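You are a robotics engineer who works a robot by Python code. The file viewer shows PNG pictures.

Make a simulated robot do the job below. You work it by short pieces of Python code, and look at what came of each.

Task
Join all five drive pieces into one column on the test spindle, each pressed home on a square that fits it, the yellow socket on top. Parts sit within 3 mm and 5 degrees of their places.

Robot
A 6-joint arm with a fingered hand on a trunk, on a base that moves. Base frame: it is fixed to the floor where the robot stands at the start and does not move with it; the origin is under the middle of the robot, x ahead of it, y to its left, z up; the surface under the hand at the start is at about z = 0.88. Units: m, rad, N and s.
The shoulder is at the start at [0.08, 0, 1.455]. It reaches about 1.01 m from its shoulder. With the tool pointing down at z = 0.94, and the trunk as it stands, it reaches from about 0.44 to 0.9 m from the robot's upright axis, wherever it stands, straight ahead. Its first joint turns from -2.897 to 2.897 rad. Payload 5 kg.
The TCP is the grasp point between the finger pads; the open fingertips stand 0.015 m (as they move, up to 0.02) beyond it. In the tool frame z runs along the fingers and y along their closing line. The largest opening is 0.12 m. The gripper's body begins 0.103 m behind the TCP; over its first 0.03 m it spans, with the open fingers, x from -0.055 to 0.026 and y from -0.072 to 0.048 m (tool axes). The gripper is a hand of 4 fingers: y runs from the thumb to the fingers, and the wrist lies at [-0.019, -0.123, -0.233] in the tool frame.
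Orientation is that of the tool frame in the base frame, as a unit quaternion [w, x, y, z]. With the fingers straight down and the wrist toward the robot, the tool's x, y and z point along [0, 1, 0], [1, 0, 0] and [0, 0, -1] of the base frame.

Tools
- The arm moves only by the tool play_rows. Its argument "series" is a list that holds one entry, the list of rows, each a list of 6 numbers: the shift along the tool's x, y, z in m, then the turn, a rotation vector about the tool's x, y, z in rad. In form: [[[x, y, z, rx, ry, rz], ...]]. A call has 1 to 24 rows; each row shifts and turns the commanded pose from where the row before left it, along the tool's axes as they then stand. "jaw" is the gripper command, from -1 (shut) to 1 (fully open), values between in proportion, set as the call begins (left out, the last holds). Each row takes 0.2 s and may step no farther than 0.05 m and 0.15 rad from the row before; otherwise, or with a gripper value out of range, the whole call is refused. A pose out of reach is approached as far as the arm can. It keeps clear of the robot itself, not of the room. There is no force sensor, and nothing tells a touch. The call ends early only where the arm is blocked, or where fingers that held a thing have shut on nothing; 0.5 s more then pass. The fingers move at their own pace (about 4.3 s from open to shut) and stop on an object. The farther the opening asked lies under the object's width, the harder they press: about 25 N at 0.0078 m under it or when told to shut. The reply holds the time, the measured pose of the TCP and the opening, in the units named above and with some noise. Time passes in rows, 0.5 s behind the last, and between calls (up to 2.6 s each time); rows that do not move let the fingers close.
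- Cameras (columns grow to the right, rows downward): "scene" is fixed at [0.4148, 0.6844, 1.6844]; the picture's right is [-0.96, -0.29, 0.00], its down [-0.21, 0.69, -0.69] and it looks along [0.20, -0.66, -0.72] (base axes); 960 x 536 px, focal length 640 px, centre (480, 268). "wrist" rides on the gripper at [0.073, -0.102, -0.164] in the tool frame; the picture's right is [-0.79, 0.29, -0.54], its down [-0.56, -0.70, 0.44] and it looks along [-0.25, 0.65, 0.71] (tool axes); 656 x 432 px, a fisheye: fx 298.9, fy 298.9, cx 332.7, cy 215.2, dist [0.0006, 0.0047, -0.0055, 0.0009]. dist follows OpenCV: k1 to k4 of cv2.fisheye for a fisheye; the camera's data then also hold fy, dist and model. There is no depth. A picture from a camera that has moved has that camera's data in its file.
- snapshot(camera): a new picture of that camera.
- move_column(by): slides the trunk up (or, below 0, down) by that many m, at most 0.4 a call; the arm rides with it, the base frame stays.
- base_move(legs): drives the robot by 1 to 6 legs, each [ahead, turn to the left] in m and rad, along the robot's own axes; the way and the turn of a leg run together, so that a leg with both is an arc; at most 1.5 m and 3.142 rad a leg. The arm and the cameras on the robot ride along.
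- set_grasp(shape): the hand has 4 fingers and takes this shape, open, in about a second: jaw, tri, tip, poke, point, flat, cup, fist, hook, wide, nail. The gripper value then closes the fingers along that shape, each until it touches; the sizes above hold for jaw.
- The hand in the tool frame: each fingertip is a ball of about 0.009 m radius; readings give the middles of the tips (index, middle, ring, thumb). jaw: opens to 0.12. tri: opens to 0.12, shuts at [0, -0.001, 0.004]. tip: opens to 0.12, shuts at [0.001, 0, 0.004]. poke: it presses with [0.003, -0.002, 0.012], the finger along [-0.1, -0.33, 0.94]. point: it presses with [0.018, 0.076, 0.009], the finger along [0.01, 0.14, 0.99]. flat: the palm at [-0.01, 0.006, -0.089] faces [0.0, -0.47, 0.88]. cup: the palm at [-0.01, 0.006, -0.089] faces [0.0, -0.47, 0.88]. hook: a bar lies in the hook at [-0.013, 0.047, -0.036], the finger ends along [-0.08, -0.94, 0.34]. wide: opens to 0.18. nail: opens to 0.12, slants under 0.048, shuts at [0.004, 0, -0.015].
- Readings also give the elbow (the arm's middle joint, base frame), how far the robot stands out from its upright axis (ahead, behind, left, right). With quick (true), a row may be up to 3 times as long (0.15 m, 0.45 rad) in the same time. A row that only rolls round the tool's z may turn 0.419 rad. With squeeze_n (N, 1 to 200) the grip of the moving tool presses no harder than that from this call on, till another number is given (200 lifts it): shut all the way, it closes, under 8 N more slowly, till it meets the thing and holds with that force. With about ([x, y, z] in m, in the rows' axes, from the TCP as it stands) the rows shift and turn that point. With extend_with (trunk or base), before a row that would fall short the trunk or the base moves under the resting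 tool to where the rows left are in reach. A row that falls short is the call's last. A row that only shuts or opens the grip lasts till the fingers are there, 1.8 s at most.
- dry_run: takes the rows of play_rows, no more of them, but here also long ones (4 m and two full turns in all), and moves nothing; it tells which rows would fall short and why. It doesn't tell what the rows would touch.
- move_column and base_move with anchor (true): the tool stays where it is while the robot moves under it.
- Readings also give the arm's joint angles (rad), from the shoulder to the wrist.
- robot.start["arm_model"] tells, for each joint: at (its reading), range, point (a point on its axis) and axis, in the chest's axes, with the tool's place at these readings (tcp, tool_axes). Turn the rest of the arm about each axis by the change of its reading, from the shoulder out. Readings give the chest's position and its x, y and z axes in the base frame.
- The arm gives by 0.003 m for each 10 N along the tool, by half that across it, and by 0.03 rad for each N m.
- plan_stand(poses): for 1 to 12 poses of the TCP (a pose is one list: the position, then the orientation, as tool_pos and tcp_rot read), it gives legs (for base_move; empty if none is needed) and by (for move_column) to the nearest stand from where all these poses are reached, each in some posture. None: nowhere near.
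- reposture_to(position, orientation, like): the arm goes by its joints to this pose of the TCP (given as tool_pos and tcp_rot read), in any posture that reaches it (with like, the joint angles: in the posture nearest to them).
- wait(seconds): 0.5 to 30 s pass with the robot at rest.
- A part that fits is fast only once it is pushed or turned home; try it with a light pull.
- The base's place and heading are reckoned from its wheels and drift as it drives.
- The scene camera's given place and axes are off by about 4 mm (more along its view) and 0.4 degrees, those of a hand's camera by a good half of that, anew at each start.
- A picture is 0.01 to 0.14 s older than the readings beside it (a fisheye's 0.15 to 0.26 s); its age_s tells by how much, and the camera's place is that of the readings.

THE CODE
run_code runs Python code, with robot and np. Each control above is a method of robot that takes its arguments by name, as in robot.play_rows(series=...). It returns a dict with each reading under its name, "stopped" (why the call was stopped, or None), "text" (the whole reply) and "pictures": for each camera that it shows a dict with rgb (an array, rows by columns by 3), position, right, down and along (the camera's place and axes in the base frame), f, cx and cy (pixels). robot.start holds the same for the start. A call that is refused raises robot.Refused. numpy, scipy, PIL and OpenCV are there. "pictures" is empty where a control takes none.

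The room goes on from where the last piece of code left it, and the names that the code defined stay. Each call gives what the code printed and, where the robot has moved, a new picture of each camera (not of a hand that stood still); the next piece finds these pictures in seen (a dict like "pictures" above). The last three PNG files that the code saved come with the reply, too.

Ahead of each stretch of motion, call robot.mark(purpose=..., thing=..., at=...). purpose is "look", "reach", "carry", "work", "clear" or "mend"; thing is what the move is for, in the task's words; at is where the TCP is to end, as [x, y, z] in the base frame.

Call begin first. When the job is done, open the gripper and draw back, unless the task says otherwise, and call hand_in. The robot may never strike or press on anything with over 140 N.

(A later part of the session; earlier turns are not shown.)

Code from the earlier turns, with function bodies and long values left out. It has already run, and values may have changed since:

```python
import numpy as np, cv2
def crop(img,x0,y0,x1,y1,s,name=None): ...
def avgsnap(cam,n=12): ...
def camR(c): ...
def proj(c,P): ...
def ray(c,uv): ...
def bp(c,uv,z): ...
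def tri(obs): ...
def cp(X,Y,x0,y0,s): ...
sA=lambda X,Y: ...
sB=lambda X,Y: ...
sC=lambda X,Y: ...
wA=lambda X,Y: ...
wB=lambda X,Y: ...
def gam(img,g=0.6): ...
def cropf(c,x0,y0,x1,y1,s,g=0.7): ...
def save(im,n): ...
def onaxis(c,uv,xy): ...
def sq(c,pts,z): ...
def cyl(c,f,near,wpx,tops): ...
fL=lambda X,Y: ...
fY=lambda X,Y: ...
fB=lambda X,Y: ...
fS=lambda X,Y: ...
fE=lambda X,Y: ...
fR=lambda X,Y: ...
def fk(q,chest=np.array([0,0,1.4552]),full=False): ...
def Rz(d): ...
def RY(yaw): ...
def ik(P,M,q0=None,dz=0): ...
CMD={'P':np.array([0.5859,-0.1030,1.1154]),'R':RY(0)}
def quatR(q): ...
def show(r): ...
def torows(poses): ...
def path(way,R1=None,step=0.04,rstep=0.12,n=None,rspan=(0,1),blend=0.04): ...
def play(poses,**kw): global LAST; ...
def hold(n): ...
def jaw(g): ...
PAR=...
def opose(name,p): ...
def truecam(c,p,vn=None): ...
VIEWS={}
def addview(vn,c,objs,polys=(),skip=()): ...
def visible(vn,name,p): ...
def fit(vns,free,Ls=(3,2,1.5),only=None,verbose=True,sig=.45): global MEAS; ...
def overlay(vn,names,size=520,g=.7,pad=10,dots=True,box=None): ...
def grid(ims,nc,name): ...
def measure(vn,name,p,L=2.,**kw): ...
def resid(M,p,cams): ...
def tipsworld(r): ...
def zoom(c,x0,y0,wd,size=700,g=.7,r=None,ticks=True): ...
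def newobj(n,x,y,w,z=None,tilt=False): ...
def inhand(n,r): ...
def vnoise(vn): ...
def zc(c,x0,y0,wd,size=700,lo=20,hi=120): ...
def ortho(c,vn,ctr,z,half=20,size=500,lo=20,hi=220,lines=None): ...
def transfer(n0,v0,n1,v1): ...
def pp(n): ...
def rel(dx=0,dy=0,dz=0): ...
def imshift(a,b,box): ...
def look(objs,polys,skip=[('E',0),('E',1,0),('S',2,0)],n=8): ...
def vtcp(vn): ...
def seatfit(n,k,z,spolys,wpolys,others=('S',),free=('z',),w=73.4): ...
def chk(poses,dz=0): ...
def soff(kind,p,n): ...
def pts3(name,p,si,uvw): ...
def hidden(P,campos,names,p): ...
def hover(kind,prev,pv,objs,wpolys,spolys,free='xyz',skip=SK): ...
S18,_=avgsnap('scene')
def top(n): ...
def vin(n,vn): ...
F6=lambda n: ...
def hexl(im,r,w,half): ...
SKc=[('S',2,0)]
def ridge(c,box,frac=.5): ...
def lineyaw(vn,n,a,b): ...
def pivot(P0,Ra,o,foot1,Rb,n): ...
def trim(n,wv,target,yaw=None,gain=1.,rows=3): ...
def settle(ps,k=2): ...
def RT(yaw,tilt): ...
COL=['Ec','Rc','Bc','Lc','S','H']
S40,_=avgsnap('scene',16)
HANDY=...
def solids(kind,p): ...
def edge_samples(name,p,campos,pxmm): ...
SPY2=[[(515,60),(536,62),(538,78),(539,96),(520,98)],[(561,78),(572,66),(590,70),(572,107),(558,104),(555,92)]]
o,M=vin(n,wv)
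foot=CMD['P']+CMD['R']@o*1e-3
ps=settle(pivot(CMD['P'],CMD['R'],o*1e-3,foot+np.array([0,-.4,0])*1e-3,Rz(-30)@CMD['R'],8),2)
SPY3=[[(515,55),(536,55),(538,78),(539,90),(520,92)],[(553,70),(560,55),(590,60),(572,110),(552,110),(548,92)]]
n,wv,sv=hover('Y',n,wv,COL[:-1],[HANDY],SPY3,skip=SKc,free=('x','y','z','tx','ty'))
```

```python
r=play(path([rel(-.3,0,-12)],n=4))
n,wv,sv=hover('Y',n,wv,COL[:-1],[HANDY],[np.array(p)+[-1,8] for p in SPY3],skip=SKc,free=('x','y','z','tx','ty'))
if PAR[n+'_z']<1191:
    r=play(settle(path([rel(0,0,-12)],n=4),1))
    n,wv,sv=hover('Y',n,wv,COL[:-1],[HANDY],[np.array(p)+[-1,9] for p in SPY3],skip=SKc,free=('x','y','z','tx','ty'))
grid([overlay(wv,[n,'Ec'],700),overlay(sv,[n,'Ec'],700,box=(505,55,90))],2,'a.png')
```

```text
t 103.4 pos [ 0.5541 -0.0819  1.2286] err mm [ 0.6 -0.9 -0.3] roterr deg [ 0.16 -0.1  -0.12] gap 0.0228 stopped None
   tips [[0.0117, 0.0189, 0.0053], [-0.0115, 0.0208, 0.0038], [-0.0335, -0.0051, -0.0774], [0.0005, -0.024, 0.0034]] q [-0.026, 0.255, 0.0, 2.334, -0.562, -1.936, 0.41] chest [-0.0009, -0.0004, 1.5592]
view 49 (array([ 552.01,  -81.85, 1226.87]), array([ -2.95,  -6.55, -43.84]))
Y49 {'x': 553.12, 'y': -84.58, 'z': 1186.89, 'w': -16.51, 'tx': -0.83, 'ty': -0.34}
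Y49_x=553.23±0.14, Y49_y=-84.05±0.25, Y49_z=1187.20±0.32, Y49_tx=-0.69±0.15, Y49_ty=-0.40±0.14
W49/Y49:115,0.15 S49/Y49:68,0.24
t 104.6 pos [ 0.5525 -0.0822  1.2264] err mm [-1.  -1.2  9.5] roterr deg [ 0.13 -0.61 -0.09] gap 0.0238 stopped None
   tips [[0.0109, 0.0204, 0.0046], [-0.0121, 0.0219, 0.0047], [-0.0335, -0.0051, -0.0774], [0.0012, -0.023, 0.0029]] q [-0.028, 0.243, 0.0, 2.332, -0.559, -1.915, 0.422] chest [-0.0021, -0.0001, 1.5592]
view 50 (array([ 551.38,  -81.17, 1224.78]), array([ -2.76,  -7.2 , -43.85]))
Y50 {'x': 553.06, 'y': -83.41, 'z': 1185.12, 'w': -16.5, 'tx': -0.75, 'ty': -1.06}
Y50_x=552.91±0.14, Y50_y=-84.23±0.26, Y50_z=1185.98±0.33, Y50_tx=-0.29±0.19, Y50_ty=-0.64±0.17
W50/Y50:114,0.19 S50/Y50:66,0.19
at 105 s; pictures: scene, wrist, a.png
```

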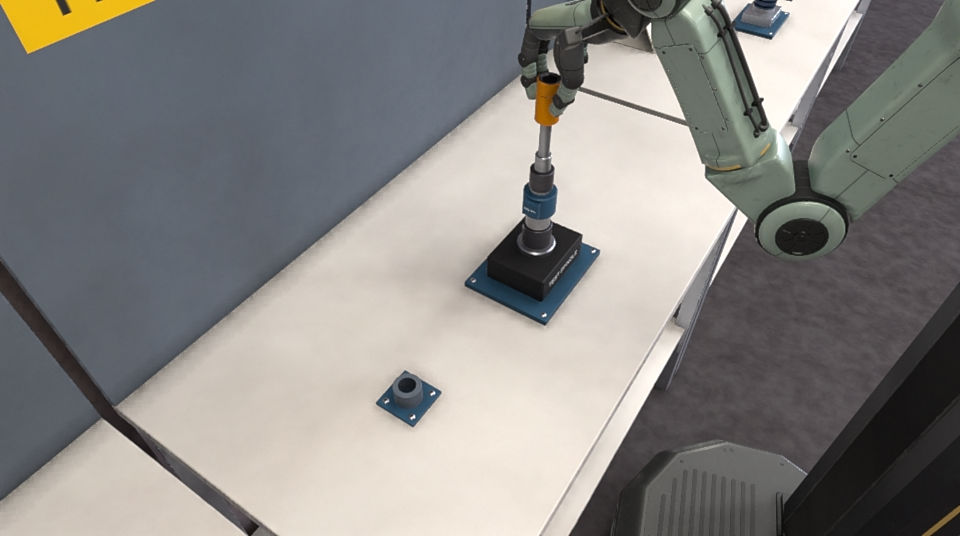

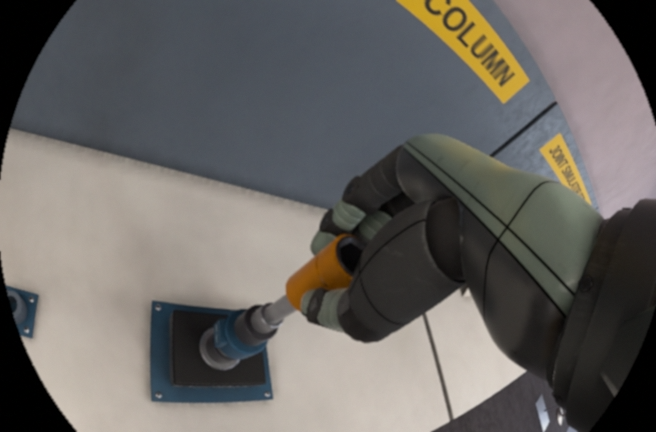

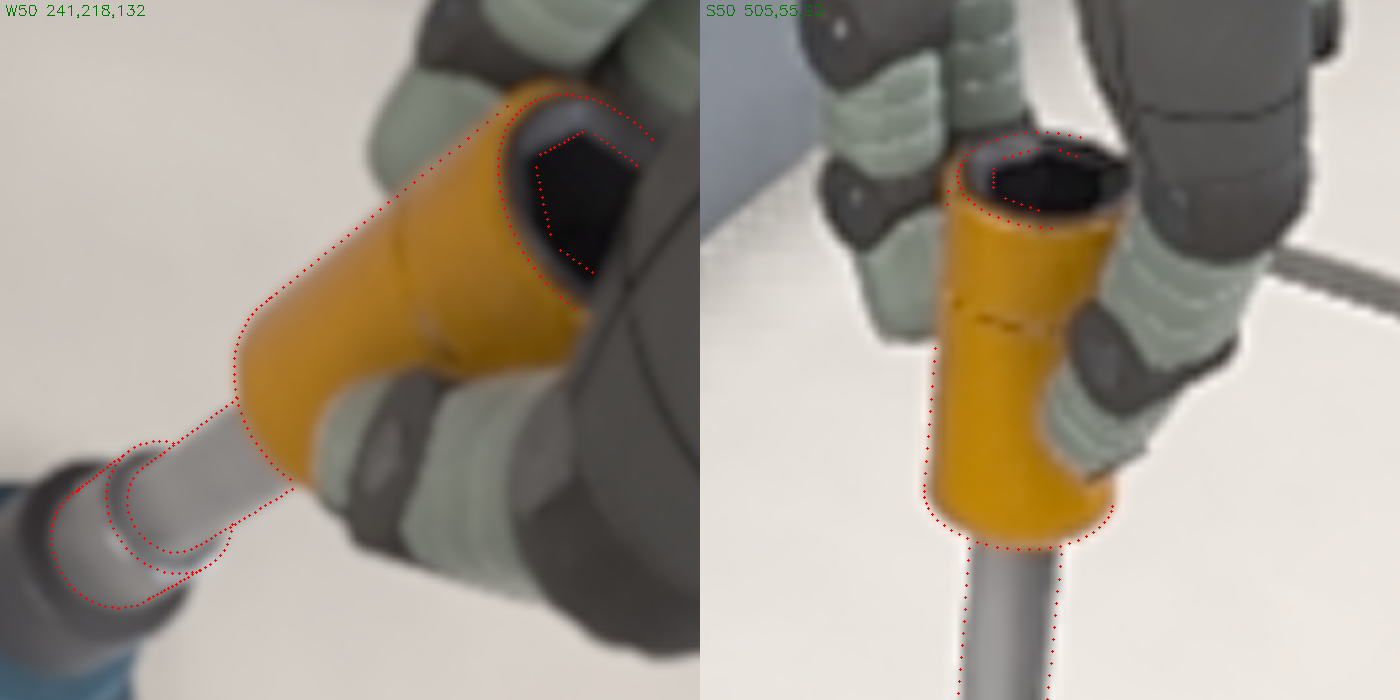

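```python
robot.mark(purpose='work',thing='light pull on the yellow socket',at=[0.553,-0.082,1.228])
r=play(settle(path([rel(0,0,16.5)],n=5),1))
n,wv,sv=hover('Y',n,wv,COL[:-1],[HANDY],[np.array(p)+[-1,9] for p in SPY3],skip=SKc,free=('x','y','z','tx','ty'))
print('socket',imshift(S50,S51,(532,118,556,132)),'ext',imshift(S50,S51,(530,142,556,172)),'blue',imshift(S50,S51,(521,188,559,228)))
```

```text
t 105.9 pos [ 0.5532 -0.0817  1.2267] err mm [-0.3 -0.7 -6.7] roterr deg [ 0.13  0.27 -0.03] gap 0.0231 stopped None
   tips [[0.0109, 0.0204, 0.0046], [-0.0118, 0.0224, 0.0051], [-0.0335, -0.0051, -0.0774], [0.0012, -0.023, 0.0029]] q [-0.026, 0.255, 0.0, 2.335, -0.562, -1.941, 0.408] chest [0.0012, -0.0011, 1.5595]
view 51 (array([ 551.82,  -81.17, 1226.42]), array([ -3.01,  -6.25, -43.9 ]))
Y51 {'x': 552.7, 'y': -84.16, 'z': 1187.59, 'w': -16.58, 'tx': -0.17, 'ty': 0.31}
Y51_x=552.99±0.15, Y51_y=-83.91±0.28, Y51_z=1186.44±0.35, Y51_tx=-0.11±0.15, Y51_ty=-0.27±0.15
W51/Y51:116,0.19 S51/Y51:63,0.30
socket (array([-0.31, -0.22]), 0.995) ext (array([-0.03, -0.15]), 0.994) blue (array([-0.04, -0.01]), 0.997)
at 106 s; pictures: scene, wrist
```

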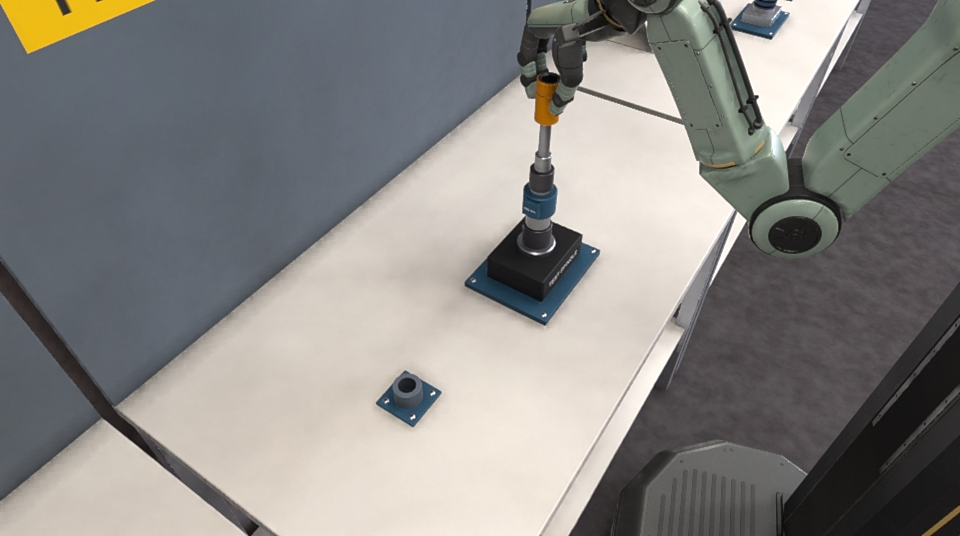

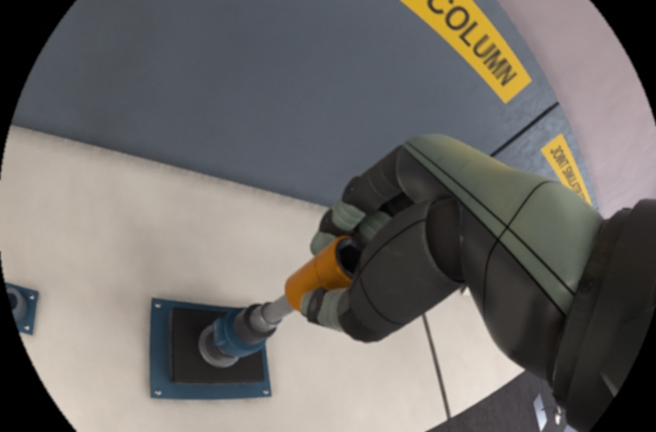

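```python
robot.mark(purpose='clear',thing='yellow socket',at=[0.65,0.07,1.30])
r=play([(rel(0,0,-4.5),CMD['R'])]*7,jaw=jaw(0.078))
assert r['finger_gap']>.062
X=CMD['R'][:,0]
ps=path([CMD['P']+X*.06+[0,0,.025],[0.65,0.07,1.30]],RT(-30,10),rspan=(.4,1),blend=.03)
assert chk(ps,.104)<1e-3
r=play(ps)
SF,_=avgsnap('scene',20)
print('socket',imshift(S50,SF,(532,118,556,132)),'ext',imshift(S40,SF,(530,142,556,172)),'small',imshift(S40,SF,(527,168,557,192)),'blue',imshift(S18,SF,(521,194,559,228)),'large',imshift(S18,SF,(520,228,555,252)))
newobj('Yc',552.5,-83.5,-16.5,1186.3,True);addview('SF',SF,['Yc']+COL,skip=SKc)
fit(['SF'],['Yc_x','Yc_z','Yc_ty'],only=['Yc'],Ls=(2,1.5))
grid([zoom(SF,440,60,210,800),overlay('SF',['Yc']+COL[:-2],800,box=(440,60,210))],2,'a.png')
```

```text
t 107.7 pos [ 0.5527 -0.0811  1.2268] err mm [-0.8 -0.1 -2.1] roterr deg [ 0.22  0.05 -0.12] gap 0.0778 stopped None
   tips [[0.0113, 0.0464, 0.005], [-0.0119, 0.0474, 0.0051], [-0.0323, -0.0082, -0.0662], [-0.0008, -0.0498, 0.0033]] q [-0.028, 0.251, 0.0, 2.334, -0.562, -1.934, 0.412] chest [-0.0003, 0.0005, 1.5607]
ik worst 0.0 margin 0.016 last q [-0.31  0.54  0.    2.1  -0.62 -1.94  0.39]
t 109.6 pos [0.6496 0.0693 1.2978] err mm [-0.4 -0.7 -2.2] roterr deg [-0.08  0.02 -0.13] gap 0.0777 stopped None
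   tips [[0.0113, 0.0464, 0.005], [-0.0119, 0.0474, 0.0051], [-0.0323, -0.0082, -0.0662], [-0.0008, -0.0498, 0.0033]] q [-0.307, 0.534, 0.0, 2.096, -0.62, -1.934, 0.398] chest [-0.0003, 0.0004, 1.5607]
socket (array([-0.28, -0.15]), 0.988) ext (array([ 0.01, -0.01]), 0.998) small (array([-0.02,  0.01]), 0.999) blue (array([0.  , 0.05]), 0.99) large (array([ 0.01, -0.01]), 0.998)
Yc_x=552.72±0.18, Yc_z=1186.67±0.16, Yc_ty=-0.10±0.28
SF/Yc:112,0.26
at 110 s; pictures: scene, wrist, a.png
```

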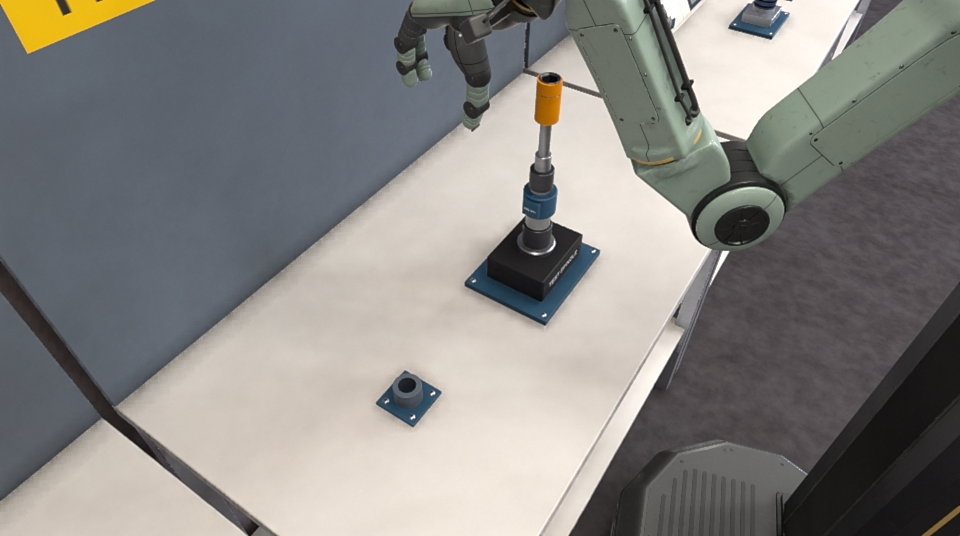

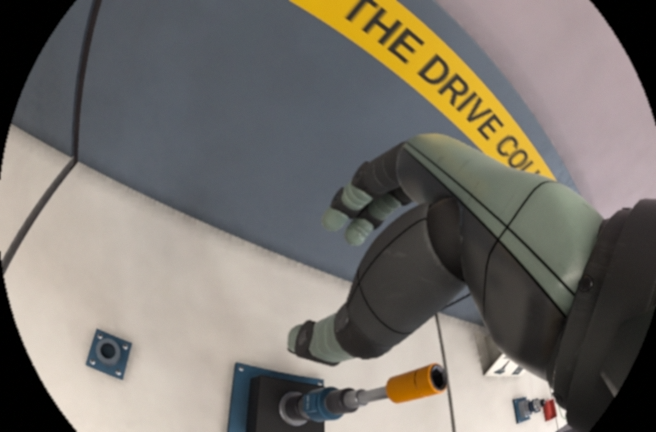

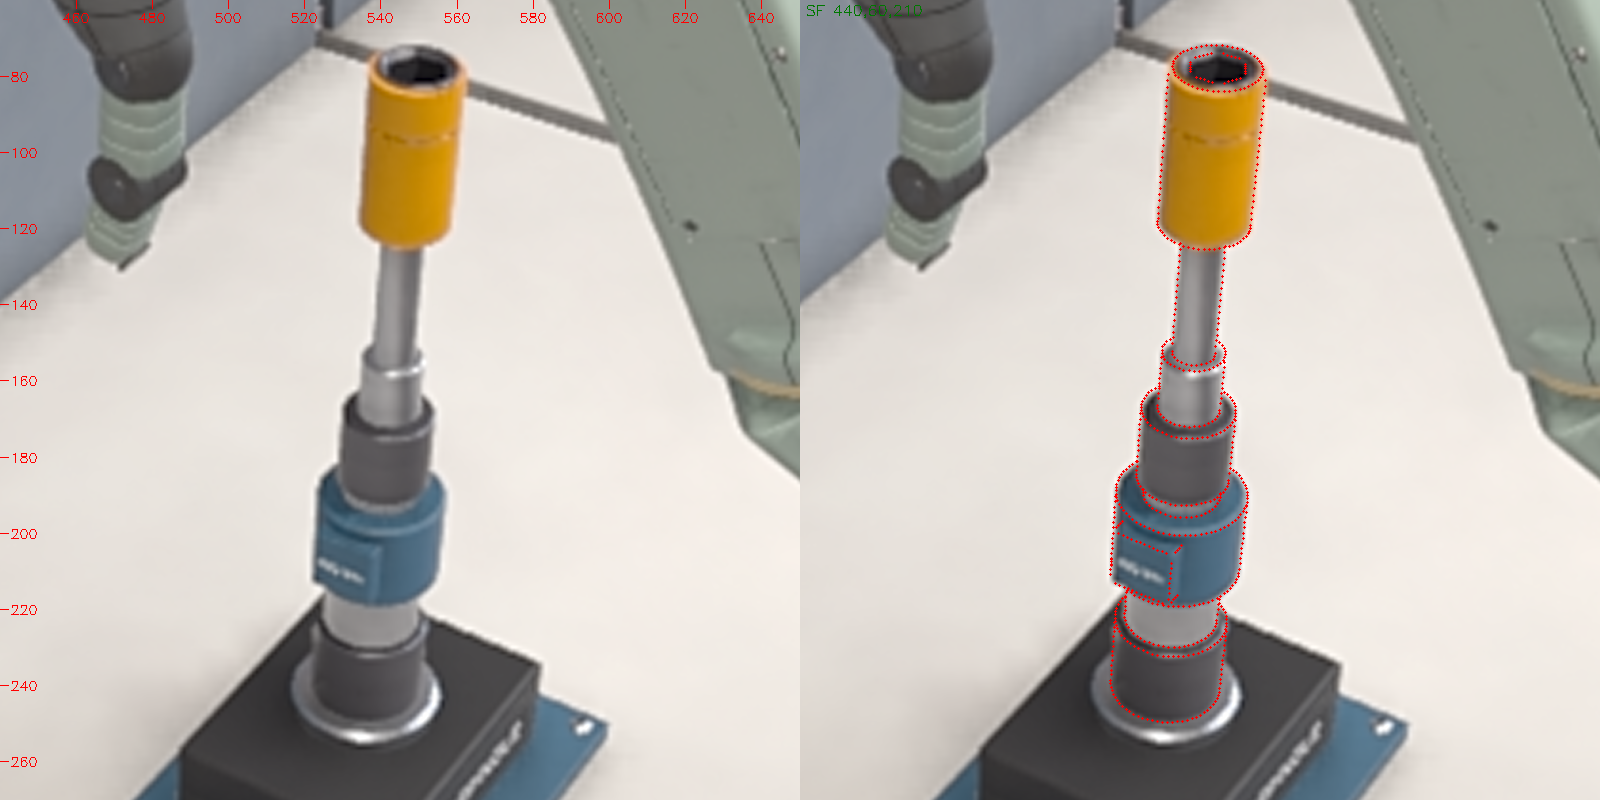

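Request:
hand_in()

```text
Handed in.
```

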